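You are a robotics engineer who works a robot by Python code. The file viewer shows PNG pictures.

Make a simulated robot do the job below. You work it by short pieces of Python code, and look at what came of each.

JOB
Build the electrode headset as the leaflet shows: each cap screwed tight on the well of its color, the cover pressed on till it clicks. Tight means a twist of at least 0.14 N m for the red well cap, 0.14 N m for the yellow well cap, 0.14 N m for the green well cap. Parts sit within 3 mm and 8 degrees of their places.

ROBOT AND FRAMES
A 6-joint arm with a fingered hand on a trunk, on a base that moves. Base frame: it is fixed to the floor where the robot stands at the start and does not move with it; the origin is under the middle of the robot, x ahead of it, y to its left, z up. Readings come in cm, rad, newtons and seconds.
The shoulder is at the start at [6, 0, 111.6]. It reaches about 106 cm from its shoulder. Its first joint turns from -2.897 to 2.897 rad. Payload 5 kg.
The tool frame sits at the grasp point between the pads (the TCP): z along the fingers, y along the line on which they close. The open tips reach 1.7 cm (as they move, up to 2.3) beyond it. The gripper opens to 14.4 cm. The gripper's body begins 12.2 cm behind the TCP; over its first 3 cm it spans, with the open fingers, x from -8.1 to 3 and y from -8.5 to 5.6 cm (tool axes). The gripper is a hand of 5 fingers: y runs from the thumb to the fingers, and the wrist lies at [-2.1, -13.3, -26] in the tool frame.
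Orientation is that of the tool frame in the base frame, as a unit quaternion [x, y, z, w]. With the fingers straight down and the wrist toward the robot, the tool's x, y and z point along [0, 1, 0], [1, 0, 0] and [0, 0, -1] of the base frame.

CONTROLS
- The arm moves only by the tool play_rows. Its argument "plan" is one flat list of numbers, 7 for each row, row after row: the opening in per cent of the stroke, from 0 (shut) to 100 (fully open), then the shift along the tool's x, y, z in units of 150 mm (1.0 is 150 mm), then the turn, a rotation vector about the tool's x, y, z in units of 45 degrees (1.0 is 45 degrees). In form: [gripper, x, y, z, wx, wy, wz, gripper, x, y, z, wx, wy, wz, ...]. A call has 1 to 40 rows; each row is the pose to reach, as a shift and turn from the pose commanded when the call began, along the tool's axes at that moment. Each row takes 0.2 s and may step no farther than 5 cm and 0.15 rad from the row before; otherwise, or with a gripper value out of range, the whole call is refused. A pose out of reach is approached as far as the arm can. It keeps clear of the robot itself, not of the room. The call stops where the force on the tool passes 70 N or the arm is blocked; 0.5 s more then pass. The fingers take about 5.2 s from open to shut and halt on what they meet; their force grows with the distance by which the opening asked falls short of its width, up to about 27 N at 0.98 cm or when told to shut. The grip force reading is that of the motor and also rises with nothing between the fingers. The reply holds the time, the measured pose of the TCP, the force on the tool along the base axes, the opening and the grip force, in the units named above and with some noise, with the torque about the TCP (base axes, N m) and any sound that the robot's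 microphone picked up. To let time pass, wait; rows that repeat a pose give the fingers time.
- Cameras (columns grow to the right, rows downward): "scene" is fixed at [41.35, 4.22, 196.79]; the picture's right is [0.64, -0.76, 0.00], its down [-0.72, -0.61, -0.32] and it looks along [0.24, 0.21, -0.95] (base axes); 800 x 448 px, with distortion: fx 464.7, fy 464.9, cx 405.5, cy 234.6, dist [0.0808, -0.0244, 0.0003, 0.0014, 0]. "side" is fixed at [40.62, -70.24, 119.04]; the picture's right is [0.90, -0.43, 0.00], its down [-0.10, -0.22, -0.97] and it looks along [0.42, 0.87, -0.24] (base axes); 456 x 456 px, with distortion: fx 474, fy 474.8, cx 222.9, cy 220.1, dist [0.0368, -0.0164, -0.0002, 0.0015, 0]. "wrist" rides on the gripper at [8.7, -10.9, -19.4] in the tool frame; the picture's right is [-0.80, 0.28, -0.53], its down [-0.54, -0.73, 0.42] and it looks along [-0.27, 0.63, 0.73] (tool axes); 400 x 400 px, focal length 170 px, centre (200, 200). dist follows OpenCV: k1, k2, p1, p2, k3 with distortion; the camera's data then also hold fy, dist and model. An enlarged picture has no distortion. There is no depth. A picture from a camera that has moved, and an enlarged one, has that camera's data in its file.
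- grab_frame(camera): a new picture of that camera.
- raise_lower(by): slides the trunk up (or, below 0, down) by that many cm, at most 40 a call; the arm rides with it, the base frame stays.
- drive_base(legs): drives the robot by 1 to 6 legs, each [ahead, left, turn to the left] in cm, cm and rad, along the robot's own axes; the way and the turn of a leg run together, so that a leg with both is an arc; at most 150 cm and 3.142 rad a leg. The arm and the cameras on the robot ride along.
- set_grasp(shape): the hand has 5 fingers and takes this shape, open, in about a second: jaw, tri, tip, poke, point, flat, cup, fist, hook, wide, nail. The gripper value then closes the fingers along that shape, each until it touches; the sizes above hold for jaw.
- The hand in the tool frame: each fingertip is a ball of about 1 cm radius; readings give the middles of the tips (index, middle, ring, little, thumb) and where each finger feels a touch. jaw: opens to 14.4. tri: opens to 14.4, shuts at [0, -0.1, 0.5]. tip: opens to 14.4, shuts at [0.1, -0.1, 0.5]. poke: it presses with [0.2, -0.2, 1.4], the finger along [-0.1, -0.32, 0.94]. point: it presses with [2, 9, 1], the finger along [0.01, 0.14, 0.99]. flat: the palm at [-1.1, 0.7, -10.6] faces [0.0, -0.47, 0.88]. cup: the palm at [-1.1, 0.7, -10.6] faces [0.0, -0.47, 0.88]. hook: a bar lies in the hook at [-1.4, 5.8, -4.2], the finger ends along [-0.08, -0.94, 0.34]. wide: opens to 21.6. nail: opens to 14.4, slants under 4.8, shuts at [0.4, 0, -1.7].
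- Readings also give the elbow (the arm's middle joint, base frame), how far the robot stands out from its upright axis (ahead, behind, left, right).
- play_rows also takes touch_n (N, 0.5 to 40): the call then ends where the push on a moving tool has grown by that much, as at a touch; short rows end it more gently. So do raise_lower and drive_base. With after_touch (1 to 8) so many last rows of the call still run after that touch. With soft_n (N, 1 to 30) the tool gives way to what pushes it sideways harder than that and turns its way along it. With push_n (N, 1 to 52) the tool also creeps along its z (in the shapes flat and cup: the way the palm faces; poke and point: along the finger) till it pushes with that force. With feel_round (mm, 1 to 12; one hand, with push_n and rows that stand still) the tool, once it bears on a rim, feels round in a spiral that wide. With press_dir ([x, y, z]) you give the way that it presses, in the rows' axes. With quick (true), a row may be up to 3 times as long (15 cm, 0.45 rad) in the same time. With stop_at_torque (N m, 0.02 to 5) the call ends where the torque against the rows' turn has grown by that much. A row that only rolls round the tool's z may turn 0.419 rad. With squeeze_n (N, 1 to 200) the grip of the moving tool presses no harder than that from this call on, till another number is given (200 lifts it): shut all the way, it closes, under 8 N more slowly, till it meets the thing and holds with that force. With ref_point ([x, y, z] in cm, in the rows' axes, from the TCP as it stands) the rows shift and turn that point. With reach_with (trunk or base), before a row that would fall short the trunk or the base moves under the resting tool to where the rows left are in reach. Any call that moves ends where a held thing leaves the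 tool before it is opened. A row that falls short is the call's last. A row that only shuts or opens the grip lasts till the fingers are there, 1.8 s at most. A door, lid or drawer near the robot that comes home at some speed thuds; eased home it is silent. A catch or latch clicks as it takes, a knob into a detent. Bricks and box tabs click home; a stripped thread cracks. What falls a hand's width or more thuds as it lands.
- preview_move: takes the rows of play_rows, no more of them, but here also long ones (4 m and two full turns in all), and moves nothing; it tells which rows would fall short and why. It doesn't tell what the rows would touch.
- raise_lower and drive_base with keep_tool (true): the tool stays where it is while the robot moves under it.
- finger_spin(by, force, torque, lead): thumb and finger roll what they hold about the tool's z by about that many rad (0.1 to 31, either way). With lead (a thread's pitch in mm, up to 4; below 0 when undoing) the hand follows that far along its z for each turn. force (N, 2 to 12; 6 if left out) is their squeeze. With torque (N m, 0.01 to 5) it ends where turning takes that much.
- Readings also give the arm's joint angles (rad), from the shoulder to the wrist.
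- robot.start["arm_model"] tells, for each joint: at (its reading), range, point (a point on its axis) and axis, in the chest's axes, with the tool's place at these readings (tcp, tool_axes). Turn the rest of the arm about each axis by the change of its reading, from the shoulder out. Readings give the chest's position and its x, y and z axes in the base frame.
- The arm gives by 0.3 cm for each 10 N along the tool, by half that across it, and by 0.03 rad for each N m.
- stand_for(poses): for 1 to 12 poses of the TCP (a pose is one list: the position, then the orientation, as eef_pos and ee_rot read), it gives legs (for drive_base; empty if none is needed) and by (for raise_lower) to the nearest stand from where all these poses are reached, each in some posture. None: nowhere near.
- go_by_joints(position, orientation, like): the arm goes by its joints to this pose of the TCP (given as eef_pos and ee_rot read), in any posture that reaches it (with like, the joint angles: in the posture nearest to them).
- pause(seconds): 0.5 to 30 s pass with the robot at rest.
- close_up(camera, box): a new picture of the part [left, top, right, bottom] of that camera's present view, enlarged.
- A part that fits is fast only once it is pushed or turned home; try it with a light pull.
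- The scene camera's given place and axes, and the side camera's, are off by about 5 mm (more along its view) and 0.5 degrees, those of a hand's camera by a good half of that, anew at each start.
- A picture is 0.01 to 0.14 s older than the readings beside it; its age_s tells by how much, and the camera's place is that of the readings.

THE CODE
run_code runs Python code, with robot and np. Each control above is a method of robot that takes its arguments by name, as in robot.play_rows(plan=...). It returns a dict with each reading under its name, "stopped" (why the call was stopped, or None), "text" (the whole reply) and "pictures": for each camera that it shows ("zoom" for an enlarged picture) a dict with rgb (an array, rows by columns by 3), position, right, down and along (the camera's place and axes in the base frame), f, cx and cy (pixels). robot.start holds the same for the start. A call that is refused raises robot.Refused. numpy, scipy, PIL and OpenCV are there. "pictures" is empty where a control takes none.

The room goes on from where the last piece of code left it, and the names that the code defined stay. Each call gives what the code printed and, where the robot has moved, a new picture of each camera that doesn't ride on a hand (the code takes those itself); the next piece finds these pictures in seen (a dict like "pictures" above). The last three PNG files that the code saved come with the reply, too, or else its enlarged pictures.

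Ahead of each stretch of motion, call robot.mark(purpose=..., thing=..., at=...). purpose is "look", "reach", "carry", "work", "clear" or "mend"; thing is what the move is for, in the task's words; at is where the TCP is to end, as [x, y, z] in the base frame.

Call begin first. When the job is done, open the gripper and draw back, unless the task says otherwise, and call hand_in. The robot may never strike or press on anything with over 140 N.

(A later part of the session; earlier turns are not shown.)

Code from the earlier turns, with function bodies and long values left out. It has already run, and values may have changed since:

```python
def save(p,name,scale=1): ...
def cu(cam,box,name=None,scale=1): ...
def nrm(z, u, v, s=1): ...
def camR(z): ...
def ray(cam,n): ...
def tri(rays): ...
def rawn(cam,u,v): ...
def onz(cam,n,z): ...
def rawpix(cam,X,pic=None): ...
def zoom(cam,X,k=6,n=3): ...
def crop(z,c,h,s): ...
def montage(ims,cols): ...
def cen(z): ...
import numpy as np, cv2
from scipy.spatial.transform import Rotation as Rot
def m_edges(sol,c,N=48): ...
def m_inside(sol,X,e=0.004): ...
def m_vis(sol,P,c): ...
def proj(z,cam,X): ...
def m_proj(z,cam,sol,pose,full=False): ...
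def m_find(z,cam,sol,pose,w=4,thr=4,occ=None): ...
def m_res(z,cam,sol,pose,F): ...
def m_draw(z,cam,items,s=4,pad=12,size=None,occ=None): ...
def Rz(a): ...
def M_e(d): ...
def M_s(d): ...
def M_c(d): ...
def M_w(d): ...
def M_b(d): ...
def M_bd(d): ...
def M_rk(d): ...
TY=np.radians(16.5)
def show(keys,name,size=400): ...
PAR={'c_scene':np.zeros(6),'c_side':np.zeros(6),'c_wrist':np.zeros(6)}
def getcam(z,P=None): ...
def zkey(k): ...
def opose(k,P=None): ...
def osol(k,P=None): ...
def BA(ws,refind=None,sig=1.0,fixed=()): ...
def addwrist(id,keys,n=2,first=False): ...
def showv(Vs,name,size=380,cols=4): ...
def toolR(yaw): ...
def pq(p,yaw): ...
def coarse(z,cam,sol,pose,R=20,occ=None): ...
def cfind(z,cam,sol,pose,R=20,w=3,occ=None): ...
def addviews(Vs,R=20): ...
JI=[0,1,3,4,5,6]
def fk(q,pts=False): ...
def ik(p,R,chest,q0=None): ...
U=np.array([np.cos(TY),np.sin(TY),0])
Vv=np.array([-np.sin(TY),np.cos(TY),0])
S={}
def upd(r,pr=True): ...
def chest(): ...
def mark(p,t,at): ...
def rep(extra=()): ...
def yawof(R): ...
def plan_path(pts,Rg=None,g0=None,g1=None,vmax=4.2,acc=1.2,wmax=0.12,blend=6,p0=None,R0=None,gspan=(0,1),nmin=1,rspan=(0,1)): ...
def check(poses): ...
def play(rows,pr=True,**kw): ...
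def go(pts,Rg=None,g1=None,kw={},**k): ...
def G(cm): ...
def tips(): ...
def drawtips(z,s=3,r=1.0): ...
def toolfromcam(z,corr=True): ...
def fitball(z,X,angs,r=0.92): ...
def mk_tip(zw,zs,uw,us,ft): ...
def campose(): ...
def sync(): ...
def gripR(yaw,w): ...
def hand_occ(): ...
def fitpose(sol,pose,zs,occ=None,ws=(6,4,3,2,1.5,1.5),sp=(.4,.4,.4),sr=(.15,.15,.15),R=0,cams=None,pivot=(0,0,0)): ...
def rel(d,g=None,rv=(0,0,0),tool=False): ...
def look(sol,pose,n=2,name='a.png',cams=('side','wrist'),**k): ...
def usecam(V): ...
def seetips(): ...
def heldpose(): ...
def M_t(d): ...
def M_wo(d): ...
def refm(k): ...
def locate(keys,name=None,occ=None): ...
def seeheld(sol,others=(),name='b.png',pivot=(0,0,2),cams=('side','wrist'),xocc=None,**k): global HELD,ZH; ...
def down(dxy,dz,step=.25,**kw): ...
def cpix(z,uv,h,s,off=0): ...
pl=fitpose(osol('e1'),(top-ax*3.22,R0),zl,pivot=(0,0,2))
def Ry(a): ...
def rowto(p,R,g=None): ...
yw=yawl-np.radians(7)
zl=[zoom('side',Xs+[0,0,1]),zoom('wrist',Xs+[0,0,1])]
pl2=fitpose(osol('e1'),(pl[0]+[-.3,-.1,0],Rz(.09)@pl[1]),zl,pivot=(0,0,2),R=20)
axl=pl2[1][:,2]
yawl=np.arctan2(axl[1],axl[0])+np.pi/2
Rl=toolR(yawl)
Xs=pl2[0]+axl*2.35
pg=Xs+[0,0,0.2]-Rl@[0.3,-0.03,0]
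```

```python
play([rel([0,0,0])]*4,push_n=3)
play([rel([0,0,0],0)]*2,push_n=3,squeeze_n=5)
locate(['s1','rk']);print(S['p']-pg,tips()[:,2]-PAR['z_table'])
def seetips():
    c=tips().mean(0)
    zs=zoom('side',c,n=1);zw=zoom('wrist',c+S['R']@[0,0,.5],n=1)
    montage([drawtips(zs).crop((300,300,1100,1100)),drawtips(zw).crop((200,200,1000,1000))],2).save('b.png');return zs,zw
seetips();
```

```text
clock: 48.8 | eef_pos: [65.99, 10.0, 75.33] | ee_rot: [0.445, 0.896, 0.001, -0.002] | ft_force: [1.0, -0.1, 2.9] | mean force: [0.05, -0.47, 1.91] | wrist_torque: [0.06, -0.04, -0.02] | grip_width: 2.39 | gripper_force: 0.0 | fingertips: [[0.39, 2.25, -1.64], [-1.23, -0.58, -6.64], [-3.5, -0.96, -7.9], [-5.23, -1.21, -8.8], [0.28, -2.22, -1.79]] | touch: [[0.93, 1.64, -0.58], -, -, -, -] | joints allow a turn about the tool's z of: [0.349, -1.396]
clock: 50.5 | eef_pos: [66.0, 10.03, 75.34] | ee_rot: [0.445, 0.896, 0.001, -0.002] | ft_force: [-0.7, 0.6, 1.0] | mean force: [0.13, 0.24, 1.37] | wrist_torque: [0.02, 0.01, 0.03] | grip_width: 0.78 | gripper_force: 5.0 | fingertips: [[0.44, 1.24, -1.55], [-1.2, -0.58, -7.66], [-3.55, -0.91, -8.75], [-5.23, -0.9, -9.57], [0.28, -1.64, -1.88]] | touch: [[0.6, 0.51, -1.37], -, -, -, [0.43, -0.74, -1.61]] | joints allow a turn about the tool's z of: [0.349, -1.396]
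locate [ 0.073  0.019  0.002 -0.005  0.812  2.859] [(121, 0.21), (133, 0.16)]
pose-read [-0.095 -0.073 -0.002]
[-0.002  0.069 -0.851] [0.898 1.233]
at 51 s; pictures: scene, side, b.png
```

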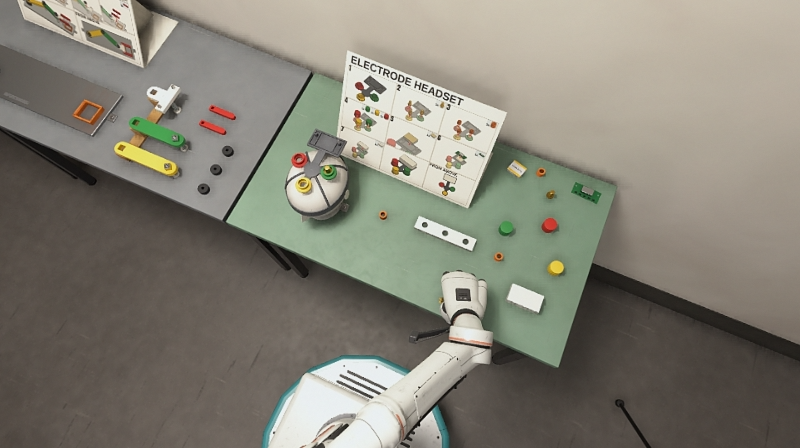

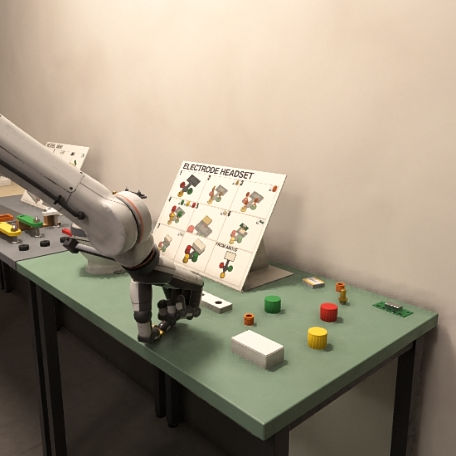

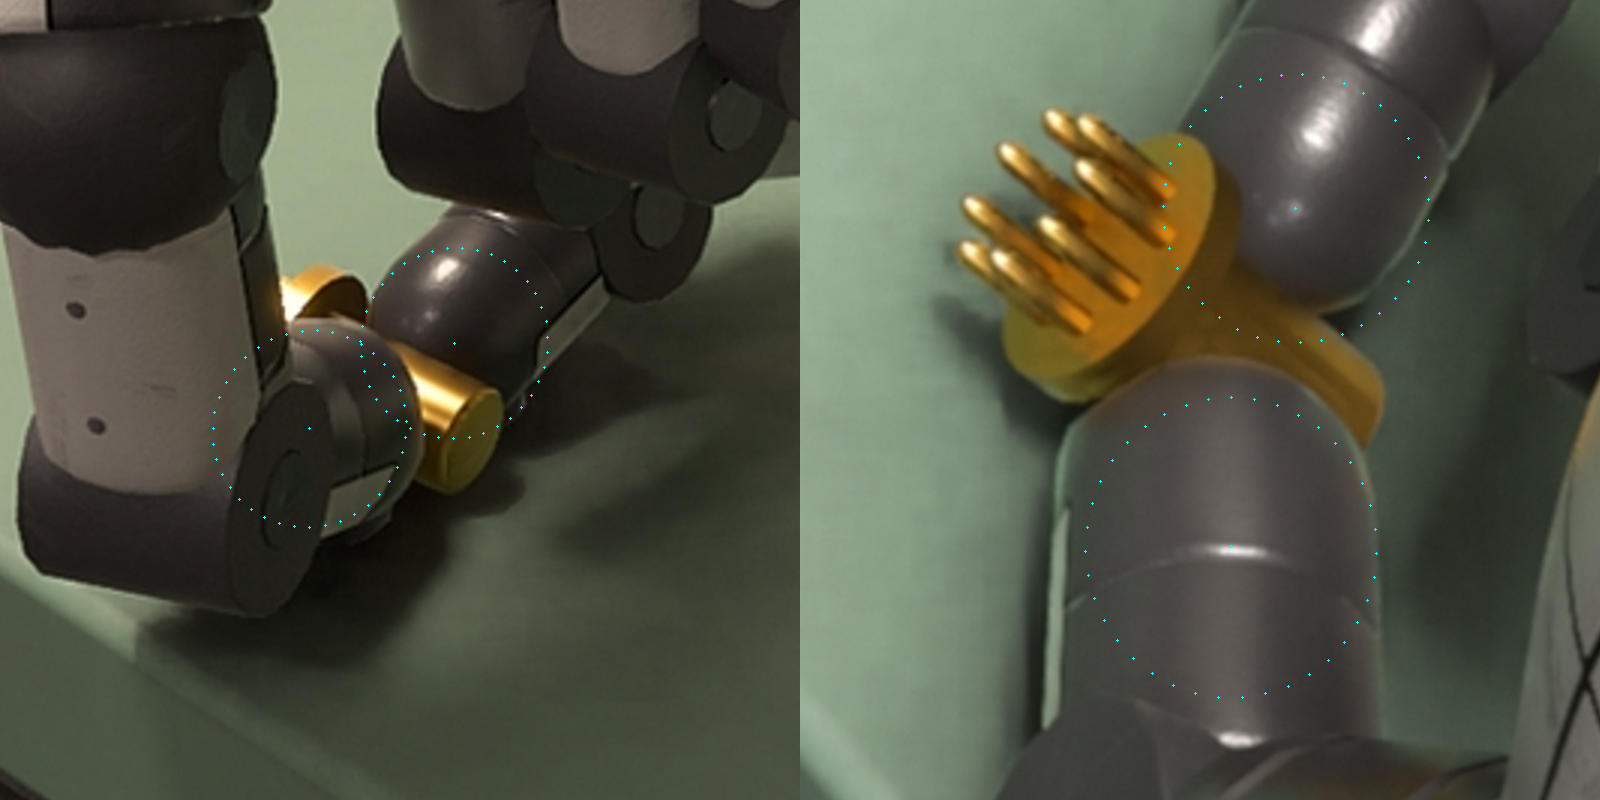

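```python
HELD=(S['R'].T@(pl2[0]-S['p']),S['R'].T@pl2[1])
mark('carry','electrode',opose('wY')[0]+[1.5,0,1.5])
play([rel([0,0,h]) for h in (.5,1.3,2.1,2.9)])
locate(['s1','rk'])
def hand_occ():
    f=np.array(S['fingertips']);p,R=S['p'].copy(),S['R'].copy()
    di,dt=(np.array([0,.45,-.9]),np.array([0.1,-.6,-.8])) if f[0][2]>-.5 else (np.array([.15,.97,-.15]),np.array([.52,-.85,0]))
    nl=6 if f[0][2]>-.5 else 3
    ts=np.arange(0,nl,.5);C=[f[0]+di*t for t in ts]+[f[4]+dt*t for t in ts]
    rr=np.r_[np.where(ts<2,1.02,1.3),np.where(ts<1.5,1.2,1.45)];C=p+np.array(C)@R.T
    def occ(W,c):
        d=c-W;d/=np.linalg.norm(d,axis=1)[:,None];v=C[None]-W[:,None];t=np.maximum((v*d[:,None]).sum(2),0)
        return (np.linalg.norm(v-t[...,None]*d[:,None],axis=2)<rr).any(1)
    return occ
pe=seeheld(osol('e1'),R=10);print(HELD[1][:,2])
def upright(yaw):
    a=HELD[1][:,2];y=np.array([0,1.,0]);y=y-a*(a@y);y/=np.linalg.norm(y);T=np.c_[y,np.cross(a,y),a]
    return Rz(yaw)@T.T
HUB=U*78.7+Vv*33.7+[0,0,PAR['z_w'][0]]
HP=np.array([[2.4,5,-9,1.3],[1.4,6,-4,1.1],[.8,3.5,-1.7,1.1],[1.5,-3.6,-1.8,1.3],[2,-5,-7,1.6],[1.5,-6,-12,2.5],[8.7,-10.9,-19.4,4],[-2,-13.3,-26,7],[-2,-7,-17,4],[-7,4,-6,1.2],[-7,0,-12,2]])
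def clear(p,R):
    X=p+HP[:,:3]@R.T;d=X-(HUB-[0,0,10.6]);q=np.c_[d@U/9.8,d@Vv/8,d[:,2]/9.3];n=np.linalg.norm(q,axis=1)
    ch=np.linalg.norm(d,axis=1)*(1-1/n)-HP[:,3];return round(ch.min(),1),int(ch.argmin()),round((X[:,2]-HP[:,3]-76).min(),1)
for ps in (35,50,60):
    Ri=upright(TY+np.radians(ps));pg=opose('wY')[0]+[0,0,.8]-Ri@HELD[0];print(ps,clear(pg-[0,0,2.2],Ri))
    rows,poses=plan_path([S['p']+[0,0,16],pg+[0,0,5]-4*U-10*Vv,pg+[0,0,4],pg],Ri,rspan=(.15,.9),blend=8,vmax=3.6)
    check(poses)
    if ps==50:
        q=np.array(S['joint angles'])
        for p,R in poses:
            q,e=ik(p,R,chest(),q);print(q[JI],round(e,2),clear(p,R))
```

```text
clock: 51.8 | eef_pos: [65.96, 9.88, 78.31] | ee_rot: [0.445, 0.896, 0.0, -0.002] | ft_force: [0.1, 0.6, 0.4] | wrist_torque: [-0.01, 0.0, 0.01] | grip_width: 0.73 | gripper_force: 5.2 | fingertips: [[0.44, 1.24, -1.55], [-1.21, -0.38, -8.04], [-3.56, -0.78, -9.07], [-5.28, -0.9, -9.75], [0.28, -1.64, -1.88]] | touch: [[0.49, 0.43, -1.6], -, -, -, [0.31, -0.7, -1.54]] | joints allow a turn about the tool's z of: [0.349, -1.396]
locate [-0.02   0.047 -0.119  0.841 -1.223  0.501] [(121, 0.23), (130, 0.16)]
pose-read [-0.006  0.071 -0.132]
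fit n [79, 84] med 0.26 shift [0.    0.053 0.03 ] sd [0.005 0.007 0.005] tilt deg [ 33.718 -44.813] sd [1.364 1.802 0.545]
HELD pivot [ 0.636 -0.037 -1.469]
[-0.979 -0.002  0.202]
35 (np.float64(1.0), 2, np.float64(5.0))
rows 23 err 0.0 qmin [-1.047 -0.518  1.779 -2.402  0.741 -1.579] qmax [0.469 0.447 2.292 0.579 1.815 0.184] step 0.34
50 (np.float64(1.3), 2, np.float64(5.0))
rows 23 err 0.0 qmin [-1.017 -0.57   2.025 -2.514  0.637 -1.579] qmax [0.469 0.281 2.304 0.579 1.579 0.304] step 0.37
[ 0.469 -0.139  2.292  0.579  0.79  -1.579] 0.0 (np.float64(30.6), 0, np.float64(3.4))
[ 0.469 -0.163  2.269  0.528  0.83  -1.539] 0.0 (np.float64(30.7), 0, np.float64(5.1))
[ 0.469 -0.197  2.229  0.456  0.896 -1.486] 0.0 (np.float64(31.1), 1, np.float64(7.8))
[ 0.468 -0.227  2.178  0.386  0.971 -1.439] 0.0 (np.float64(31.3), 1, np.float64(10.9))
[ 0.435 -0.297  2.167  0.329  0.966 -1.393] 0.0 (np.float64(31.2), 1, np.float64(13.7))
[ 0.36  -0.386  2.182  0.26   0.9   -1.315] 0.0 (np.float64(30.3), 1, np.float64(16.2))
[ 0.246 -0.465  2.204  0.148  0.811 -1.174] 0.0 (np.float64(28.6), 1, np.float64(18.2))
[ 0.096 -0.526  2.234 -0.043  0.712 -0.95 ] 0.0 (np.float64(26.4), 1, np.float64(19.4))
[-0.077 -0.561  2.266 -0.344  0.639 -0.636] 0.0 (np.float64(23.8), 1, np.float64(20.2))
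[-0.253 -0.57   2.289 -0.719  0.637 -0.294] 0.0 (np.float64(21.2), 1, np.float64(20.8))
[-0.42  -0.552  2.301 -1.072  0.706 -0.019] 0.0 (np.float64(18.8), 1, np.float64(21.4))
[-0.567 -0.511  2.304 -1.355  0.815  0.155] 0.0 (np.float64(16.6), 1, np.float64(22.1))
[-0.69  -0.452  2.297 -1.574  0.935  0.249] 0.0 (np.float64(14.6), 1, np.float64(22.5))
[-0.79  -0.382  2.283 -1.75   1.052  0.293] 0.0 (np.float64(12.8), 1, np.float64(21.1))
[-0.868 -0.304  2.262 -1.898  1.159  0.304] 0.0 (np.float64(11.4), 1, np.float64(19.6))
[-0.927 -0.219  2.236 -2.031  1.255  0.297] 0.0 (np.float64(10.1), 1, np.float64(18.1))
[-0.968 -0.128  2.205 -2.157  1.339  0.28 ] 0.0 (np.float64(9.0), 1, np.float64(16.5))
[-0.993 -0.033  2.171 -2.279  1.413  0.258] 0.0 (np.float64(8.0), 1, np.float64(14.8))
[-1.004  0.066  2.134 -2.401  1.48   0.233] 0.0 (np.float64(7.1), 1, np.float64(12.8))
[-1.009  0.162  2.08  -2.481  1.527  0.212] 0.0 (np.float64(6.6), 1, np.float64(11.2))
[-1.017  0.238  2.025 -2.488  1.546  0.22 ] 0.0 (np.float64(5.7), 2, np.float64(9.6))
[-1.017  0.268  2.034 -2.507  1.569  0.247] 0.0 (np.float64(4.0), 2, np.float64(7.9))
[-1.017  0.281  2.038 -2.514  1.579  0.259] 0.0 (np.float64(3.3), 2, np.float64(7.2))
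60 (np.float64(1.5), 2, np.float64(5.0))
rows 24 err 0.0 qmin [-0.968 -0.606  2.163 -2.651  0.539 -1.58 ] qmax [0.469 0.179 2.365 0.58  1.432 0.439] step 0.39
at 52 s; pictures: scene, side, b.png
```

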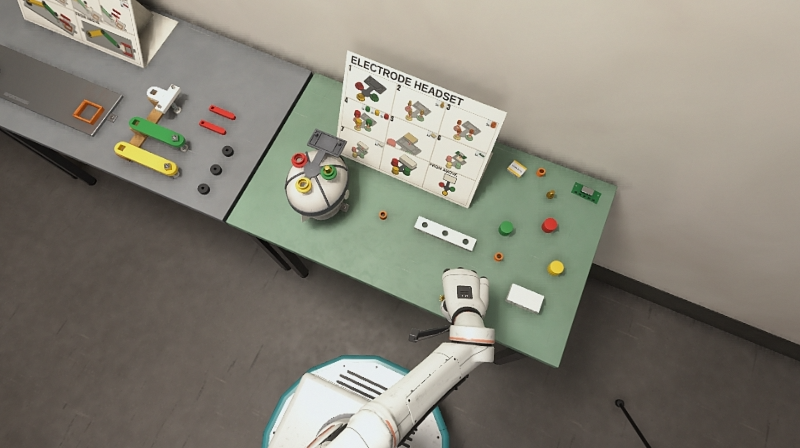

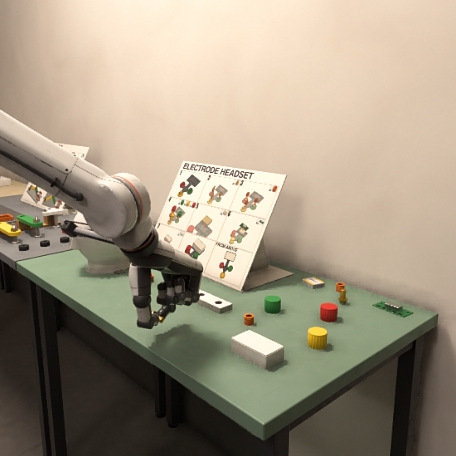

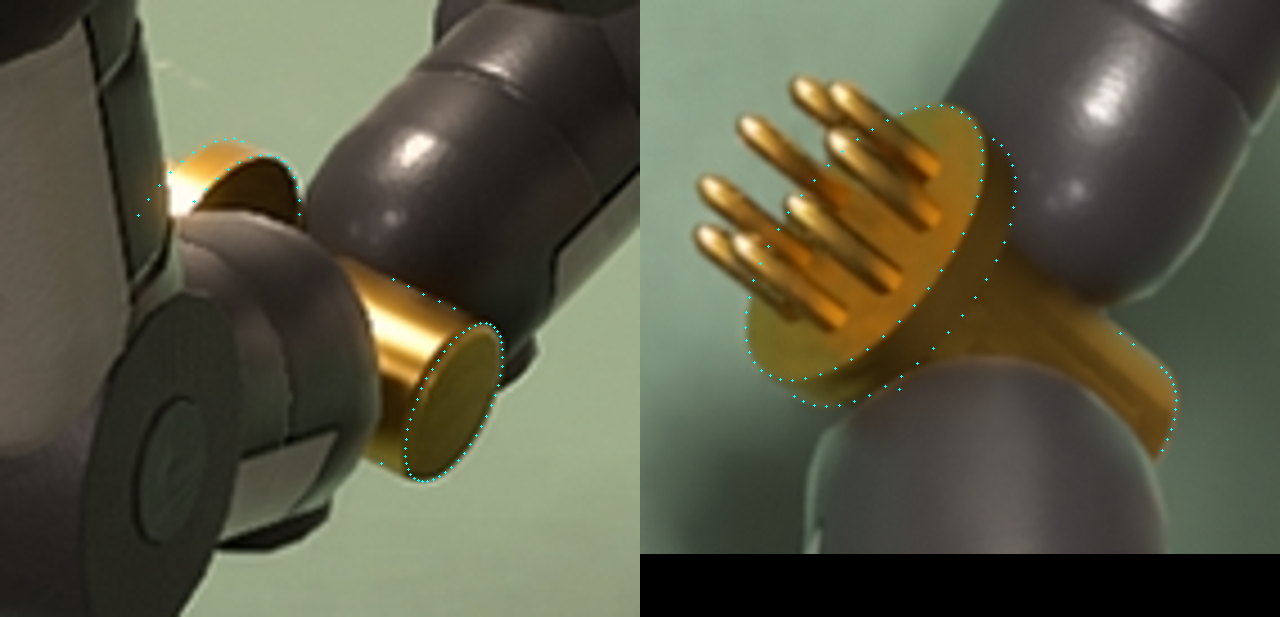

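```python
Ri=upright(TY+np.radians(50));pg=opose('wY')[0]+[0,0,1.2]-Ri@HELD[0]
rows,poses=plan_path([S['p']+[0,0,16],pg+[0,0,4]-4*U-10*Vv,pg+[0,0,3.5],pg],Ri,rspan=(.15,.9),blend=8,vmax=2.8,acc=.7)
pv=robot.preview_move(plan=[float(x) for x in rows.ravel()]);print(pv['text'])
```

```text
would fall short: row 9, 10, 11, 12, 13, 14, 15, 16, 17, 18, 19, 20, 21, 22, 23, 24, 25, 26 (row 9: the arm would meet the robot's body; short by 2.8 cm and 0.105 rad; another posture of the arm reaches the last pose; with reach_with the robot looks for a place from which the rows are in reach)
fingertips at the last pose, as now bent (base frame): [[62.1, 54.7, 99.4], [55.4, 55.8, 99.8], [53.9, 56.0, 101.9], [52.8, 56.3, 103.3], [60.7, 52.1, 99.6]]
at 52 s; pictures: scene, side
```

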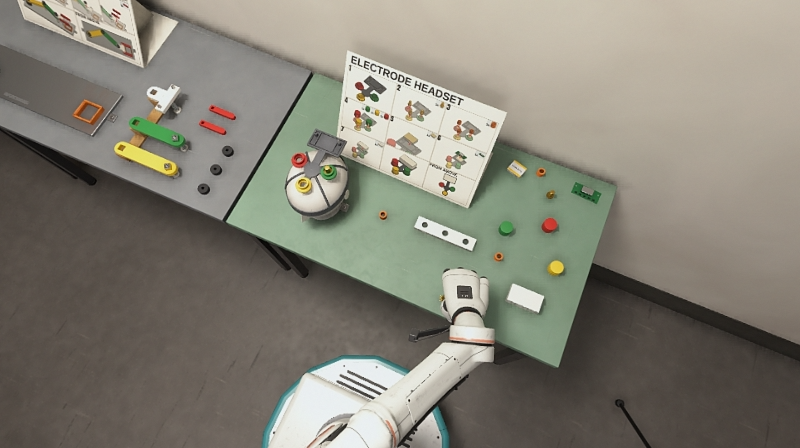

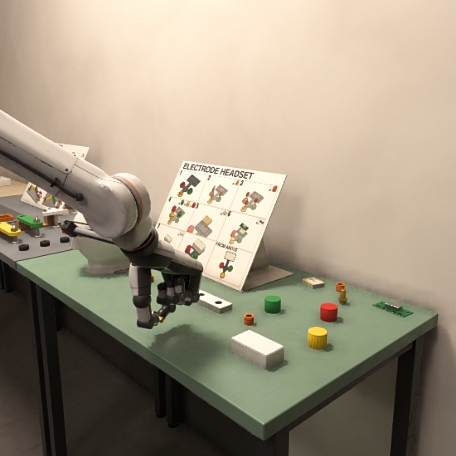

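```python
rows,poses=plan_path([S['p']+[0,0,12]+7*U,U*82+Vv*10+[0,0,101],pg+[0,0,4.5],pg],Ri,rspan=(.15,.88),blend=8,vmax=2.8,acc=.7)
check(poses);print([tuple(float(a) for a in clear(p,R)) for p,R in poses[-12:]])
pv=robot.preview_move(plan=[float(x) for x in rows.ravel()]);print(pv['text'])
if 'fall short' not in pv['text'].replace('would fall short: no',''):
    play(rows);sync()
    save(robot.grab_frame(camera='wrist')['pictures']['wrist'],'a.png',2);save(zoom('side',S['p'],k=4,n=1),'b.png',2)
```

```text
rows 27 err 0.0 qmin [-1.017 -0.267  2.026 -2.51   0.469 -1.584] qmax [0.466 0.274 2.29  0.589 1.573 0.445] step 0.34
[(11.2, 0.0, 20.5), (9.5, 0.0, 19.1), (7.9, 0.0, 17.5), (6.6, 0.0, 15.9), (5.6, 0.0, 14.4), (5.2, 0.0, 13.1), (5.1, 0.0, 11.8), (5.8, 0.0, 11.3), (6.6, 1.0, 10.8), (5.3, 2.0, 9.2), (4.2, 2.0, 8.1), (3.7, 2.0, 7.6)]
every row is in reach
fingertips at the last pose, as now bent (base frame): [[62.1, 54.7, 99.4], [55.4, 55.8, 99.8], [53.9, 56.0, 101.9], [52.8, 56.3, 103.3], [60.7, 52.1, 99.6]]
clock: 58.2 | eef_pos: [62.96, 52.85, 100.3] | ee_rot: [0.128, 0.619, -0.157, 0.759] | ft_force: [-0.4, 0.7, -0.3] | wrist_torque: [0.01, -0.03, 0.01] | grip_width: 0.75 | gripper_force: 5.2 | fingertips: [[0.44, 1.24, -1.55], [-1.23, -0.4, -8.06], [-3.61, -0.7, -9.08], [-5.16, -0.88, -9.99], [0.49, -1.66, -1.8]] | touch: [[0.56, 0.46, -1.45], -, -, -, [0.38, -0.71, -1.54]] | joints allow a turn about the tool's z of: [0.349, -2.269]
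cam-read [0.066 0.153 0.055] [ 2.229 -0.86   2.017]
at 58 s; pictures: scene, side, a.png, b.png
```

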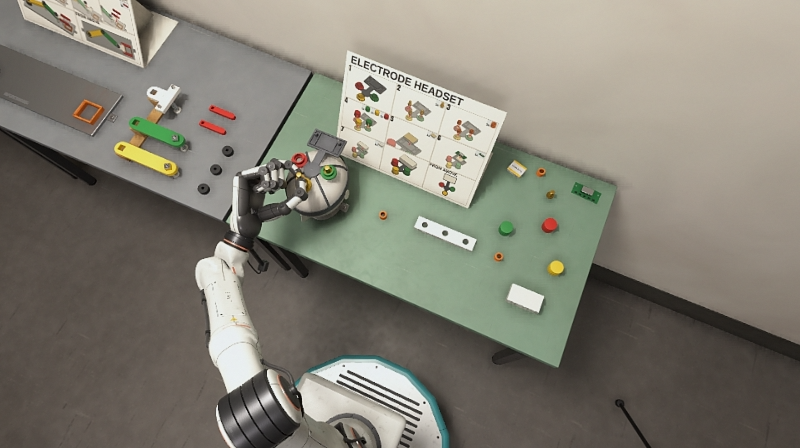

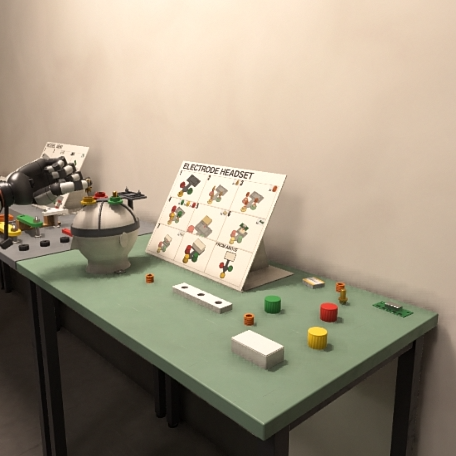

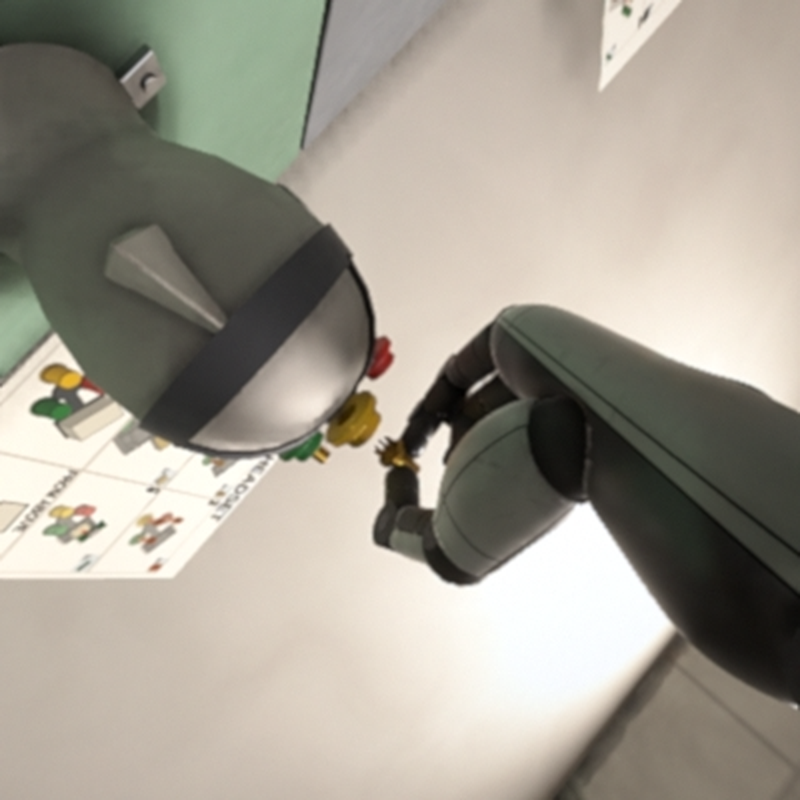

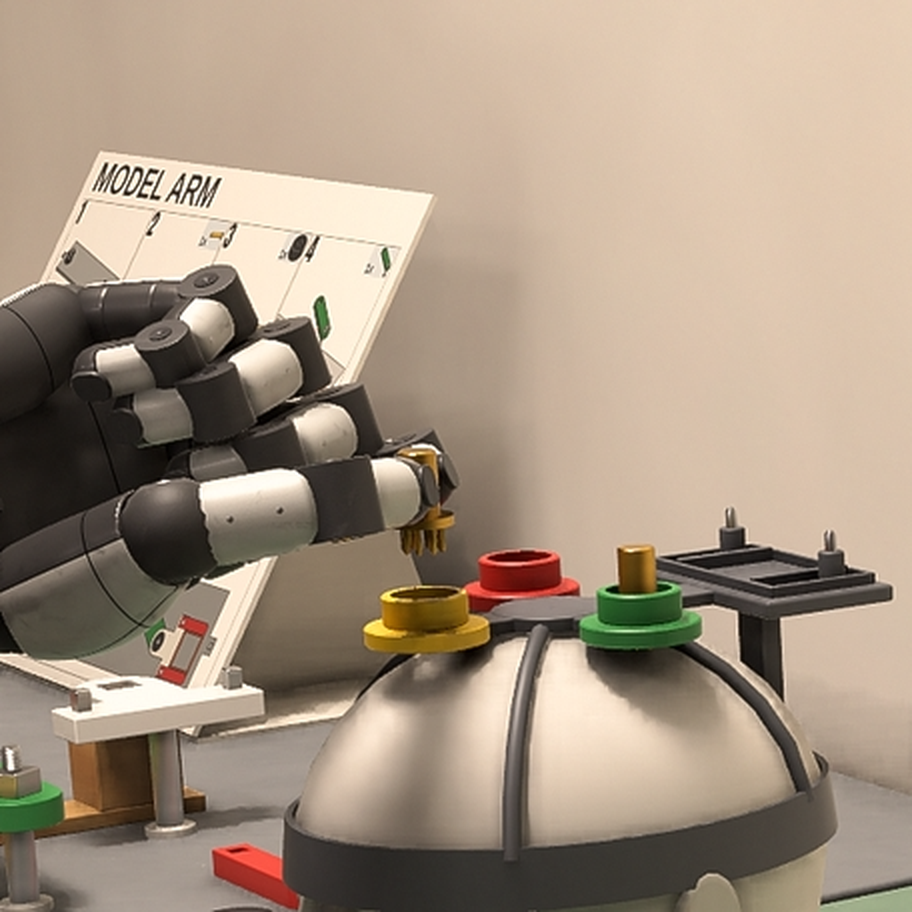

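```python
locate(['wY','wR'],'a.png')
pe=seeheld(osol('e1'),[refm('wY')],cams=('side','wrist','scene'),R=8);print(pe[0]+pe[1]@[0,0,.87]-opose('wY')[0])
```

```text
locate [-0.085  0.    -0.097 -0.593 -0.388  0.42 ] [(102, 0.71), (98, 0.82)]
pose-read [-0.013 -0.039 -0.078]
fit n [83, 81, 91] med 0.29 shift [ 0.058  0.008 -0.004] sd [0.004 0.005 0.004] tilt deg [ 0.596 -1.784] sd [0.228 0.193 2.291]
HELD pivot [ 0.65  -0.006 -1.422]
[ 0.054 -0.085  2.282]
at 58 s; pictures: a.png, b.png
```

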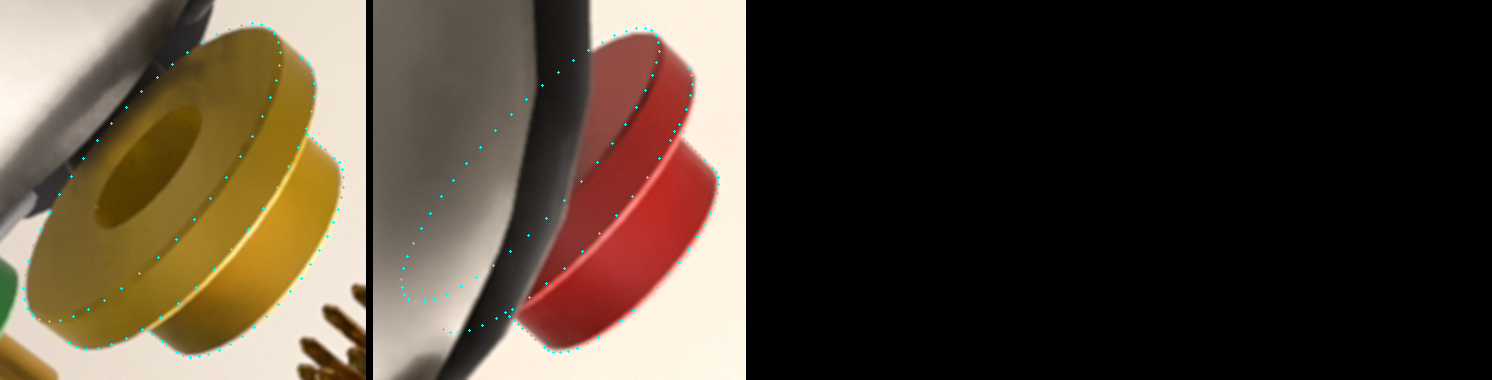

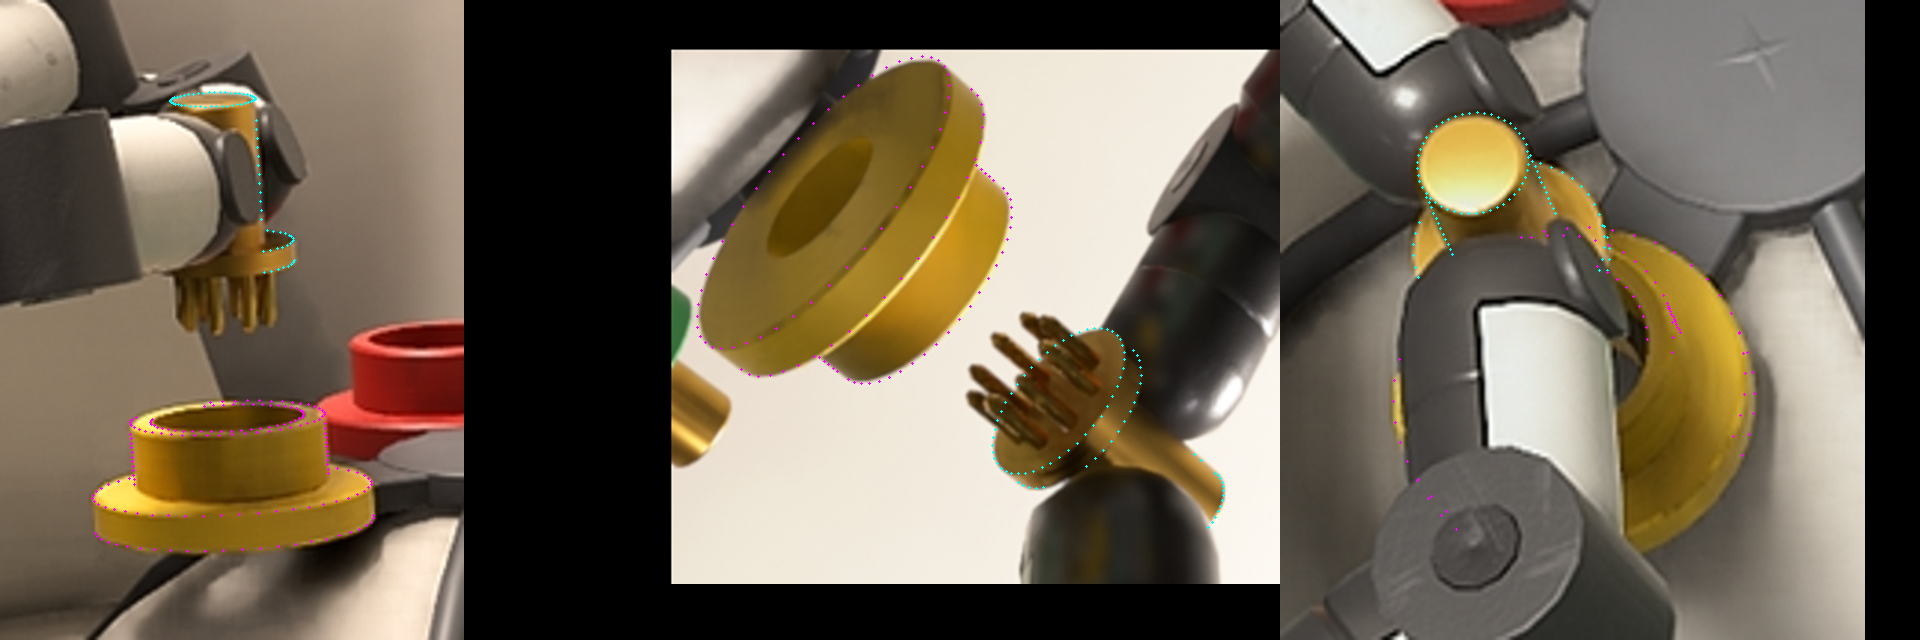

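```python
def aligned(loc,target,yaw=None,gain=1.0):
    p,R=heldpose()
    if yaw is None: dR=Rot.align_vectors([[0,0,1]],[R[:,2]])[0]
    else: dR=Rot.from_matrix(Rz(yaw)@R.T)
    dR=Rot.from_rotvec(dR.as_rotvec()*gain).as_matrix()
    c=p+R@np.array(loc,float);return np.array(target)+dR@(S['p']-c),dR@S['R']
def fine(p,R,fr=(.2,.55,.85,1),**kw):
    r=np.array(rowto(p,R));rows=[np.r_[r[0],r[1:]*f] for f in fr];return play(rows,**kw)
fine(*aligned([0,0,.87],opose('wY')[0]+[0,0,.35]))
locate(['wY','wR'])
pe=seeheld(osol('e1'),[refm('wY')],cams=('side','wrist','scene'),ws=(2,1.5,1.5));print(pe[0]+pe[1]@[0,0,.87]-opose('wY')[0])
```

```text
clock: 59.4 | eef_pos: [62.88, 53.12, 98.24] | ee_rot: [0.118, 0.612, -0.165, 0.764] | ft_force: [-0.6, -0.3, 0.4] | wrist_torque: [0.02, 0.0, -0.01] | grip_width: 0.75 | gripper_force: 5.2 | fingertips: [[0.44, 1.24, -1.55], [-1.23, -0.4, -8.06], [-3.61, -0.7, -9.08], [-5.16, -0.88, -9.99], [0.49, -1.66, -1.8]] | touch: [[0.66, 0.52, -1.51], -, -, -, [0.39, -0.64, -1.51]] | joints allow a turn about the tool's z of: [0.349, -2.269]
locate [-0.078  0.078 -0.056 -1.963 -0.135  0.879] [(100, 0.61), (89, 0.79)]
pose-read [ 0.047 -0.15   0.03 ]
fit n [84, 59, 96] med 0.42 shift [0.042 0.007 0.04 ] sd [0.005 0.006 0.005] tilt deg [-0.297 -0.471] sd [0.256 0.215 2.292]
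HELD pivot [ 0.619  0.016 -1.378]
[ 0.062 -0.068  0.307]
at 59 s; pictures: scene, side, b.png
```

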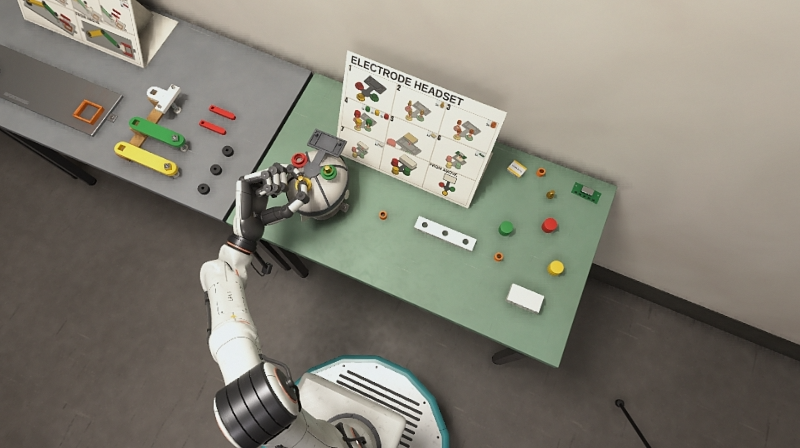

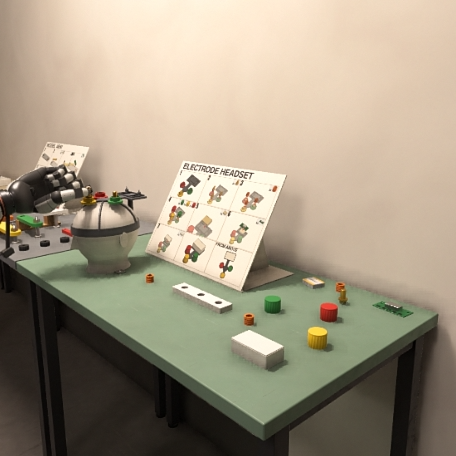

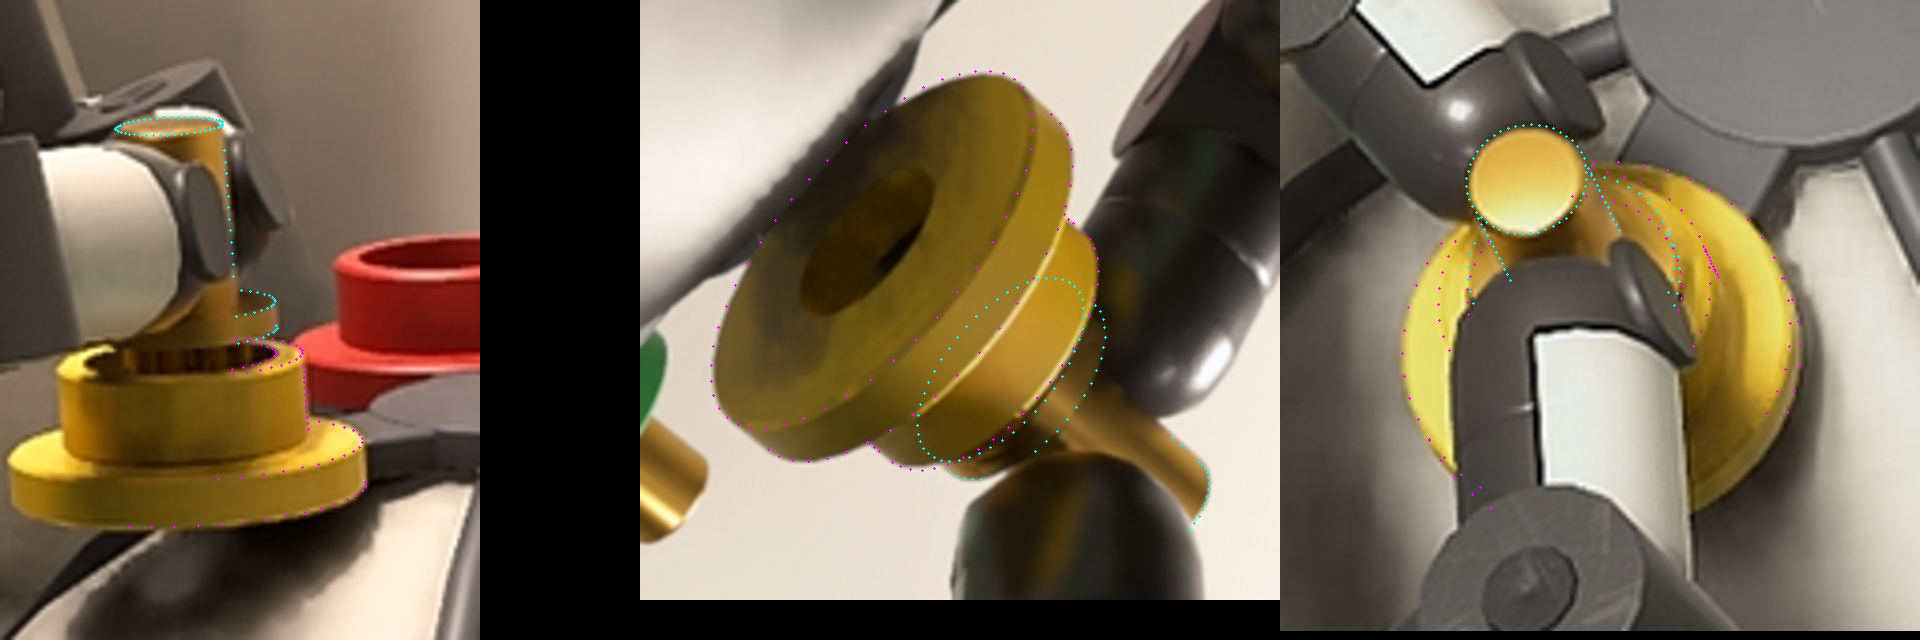

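```python
pe=seeheld(osol('e1'),[refm('wY')],cams=('side','scene'),ws=(2,1.5,1.5),sr=(.01,.01,.01));d=pe[0]+pe[1]@[0,0,.87]-opose('wY')[0];print(d)
down(-d[:2]*.9,.7,step=.15,touch_n=1.5)
sync()
pe=seeheld(osol('e1')[:1],[refm('wY')],cams=('side','scene'),sr=(.01,.01,.01));d=pe[0]+pe[1]@[0,0,.87]-opose('wY')[0];print(d)
```

```text
fit n [83, 93] med 0.34 shift [-0.    -0.016  0.007] sd [0.006 0.01  0.006] tilt deg [ 0.126 -0.918] sd [0.314 0.253 0.573]
HELD pivot [ 0.614  0.002 -1.37 ]
[ 0.054 -0.075  0.314]
clock: 60.8 | eef_pos: [62.86, 53.11, 98.02] | ee_rot: [0.119, 0.613, -0.165, 0.764] | ft_force: [-0.4, 0.1, 0.3] | wrist_torque: [-0.01, 0.01, -0.01] | grip_width: 0.75 | gripper_force: 4.5 | fingertips: [[0.44, 1.24, -1.55], [-1.23, -0.4, -8.06], [-3.61, -0.7, -9.08], [-5.16, -0.88, -9.99], [0.29, -1.58, -1.89]] | touch: [[0.48, 0.49, -1.67], -, -, -, [0.49, -0.67, -1.55]] | joints allow a turn about the tool's z of: [0.349, -2.269] | stopped in row 4: the force on the tool changed by as much as was asked; the commanded pose now lies on the row's line, as far along as the tool got
cam-read [ 0.116 -0.078  0.064] [ 3.109 -0.092  0.915]
fit n [60, 67] med 0.47 shift [-0.039 -0.062 -0.016] sd [0.009 0.014 0.008] tilt deg [-0.131 -0.514] sd [0.473 0.401 0.573]
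HELD pivot [ 0.628 -0.07  -1.385]
[ 0.026 -0.057  0.092]
at 61 s; pictures: scene, side, b.png
```

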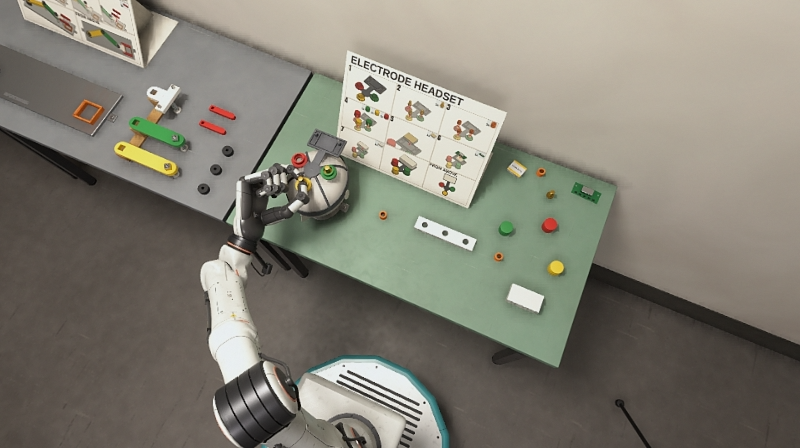

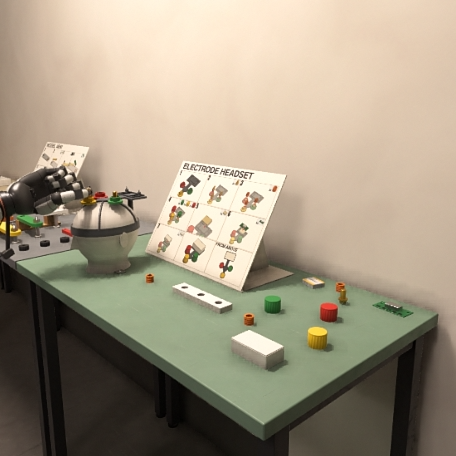

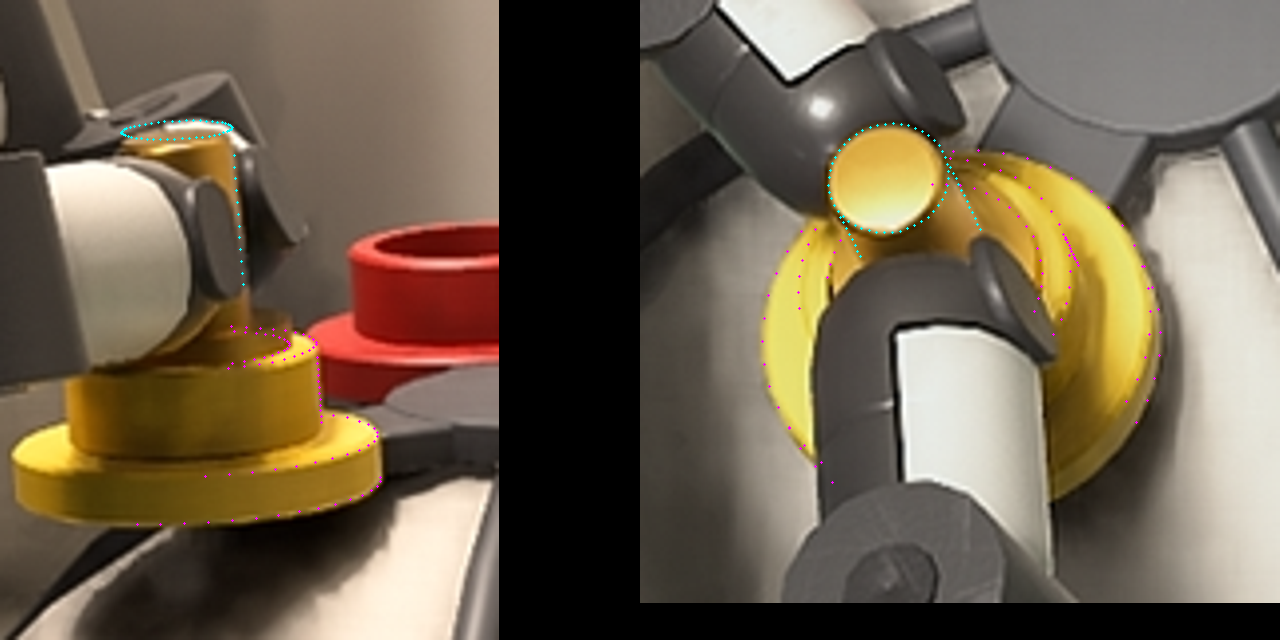

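```python
play([rel([-.035,.08,0])]+[rel([-.035,.08,-h]) for h in (.1,.2,.3,.4,.5)],touch_n=2.5)
sync()
pe=seeheld(osol('e1')[:1],[refm('wY')],cams=('side','scene'),sr=(.01,.01,.01));d=pe[0]+pe[1]@[0,0,.87]-opose('wY')[0];print(d)
```

```text
clock: 62.5 | eef_pos: [62.76, 53.06, 97.79] | ee_rot: [0.119, 0.613, -0.165, 0.764] | ft_force: [-0.3, 0.2, 0.9] | wrist_torque: [0.02, -0.01, -0.02] | grip_width: 0.75 | gripper_force: 4.5 | fingertips: [[0.57, 1.19, -1.59], [-1.23, -0.4, -8.06], [-3.61, -0.7, -9.08], [-5.16, -0.88, -9.99], [0.29, -1.58, -1.89]] | touch: [[0.65, 0.5, -1.57], -, -, -, [0.38, -0.65, -1.5]] | joints allow a turn about the tool's z of: [0.349, -2.269] | stopped in row 6: the force on the tool changed by as much as was asked; the commanded pose now lies on the row's line, as far along as the tool got
cam-read [ 0.036  0.067 -0.04 ] [1.867 0.865 0.512]
fit n [60, 64] med 0.66 shift [-0.042  0.105  0.067] sd [0.01  0.015 0.009] tilt deg [-0.843 -0.221] sd [0.489 0.452 0.573]
HELD pivot [ 0.543  0.008 -1.448]
[-0.155  0.085 -0.137]
at 62 s; pictures: scene, side, b.png
```

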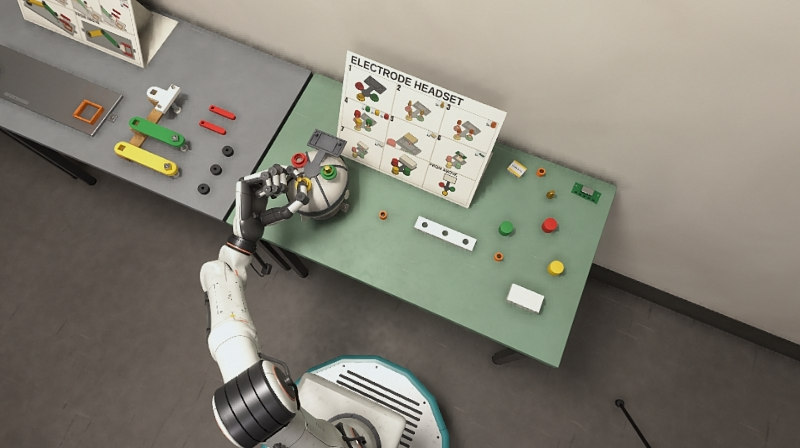

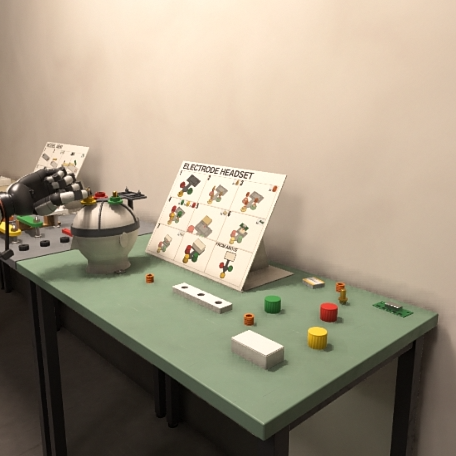

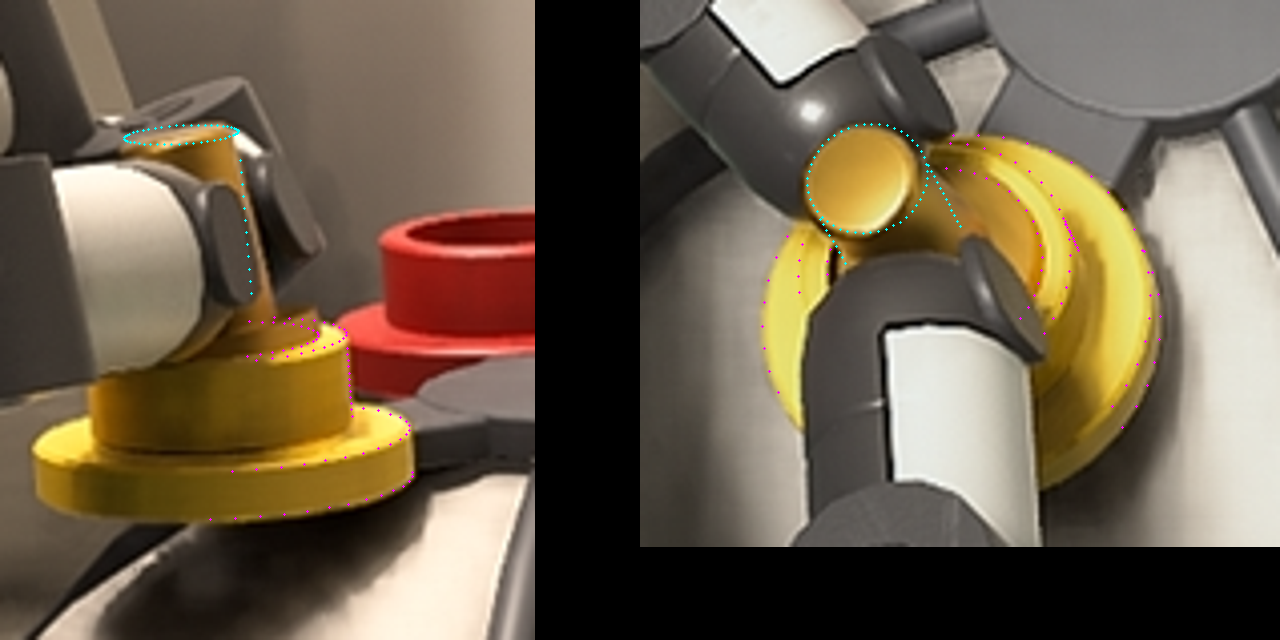

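```python
p,R=heldpose();dR=Rot.from_rotvec([0,-.16,0]).as_matrix();c=p+R@[0,0,2.8]
HELD=(S['R'].T@(c+dR@(p-c)-S['p']),S['R'].T@dR@R)
def solocc(*items):
    def f(W,c):
        m=np.zeros(len(W),bool)
        for sol,(p,R) in items: m|=~m_vis(sol,(W-p)@R,R.T@(c-p))
        return m
    return f
locate(['wY','wR'])
pe=seeheld(osol('e1'),[refm('wY')],cams=('side','wrist','scene'),sr=(.1,.1,.01),xocc=solocc(refm('wY')),ws=(3,2,1.5,1.5));d=pe[0]+pe[1]@[0,0,.87]-opose('wY')[0];print(d)
montage([crop(z,proj(z,getcam(z),opose('wY')[0]+[0,0,.7])[0],(50,50),7) for z in (ZH[0],ZH[2])],2).save('a.png')
```

```text
locate [-0.02  -0.025  0.001 -0.887  0.468  0.803] [(94, 0.84), (88, 0.98)]
pose-read [ 0.017  0.019 -0.027]
fit n [79, 14, 93] med 0.39 shift [-0.048 -0.061 -0.001] sd [0.005 0.009 0.007] tilt deg [-8.196  4.651] sd [0.418 0.303 0.573]
HELD pivot [ 0.553 -0.017 -1.351]
[ 0.087 -0.051 -0.138]
at 62 s; pictures: b.png, a.png
```

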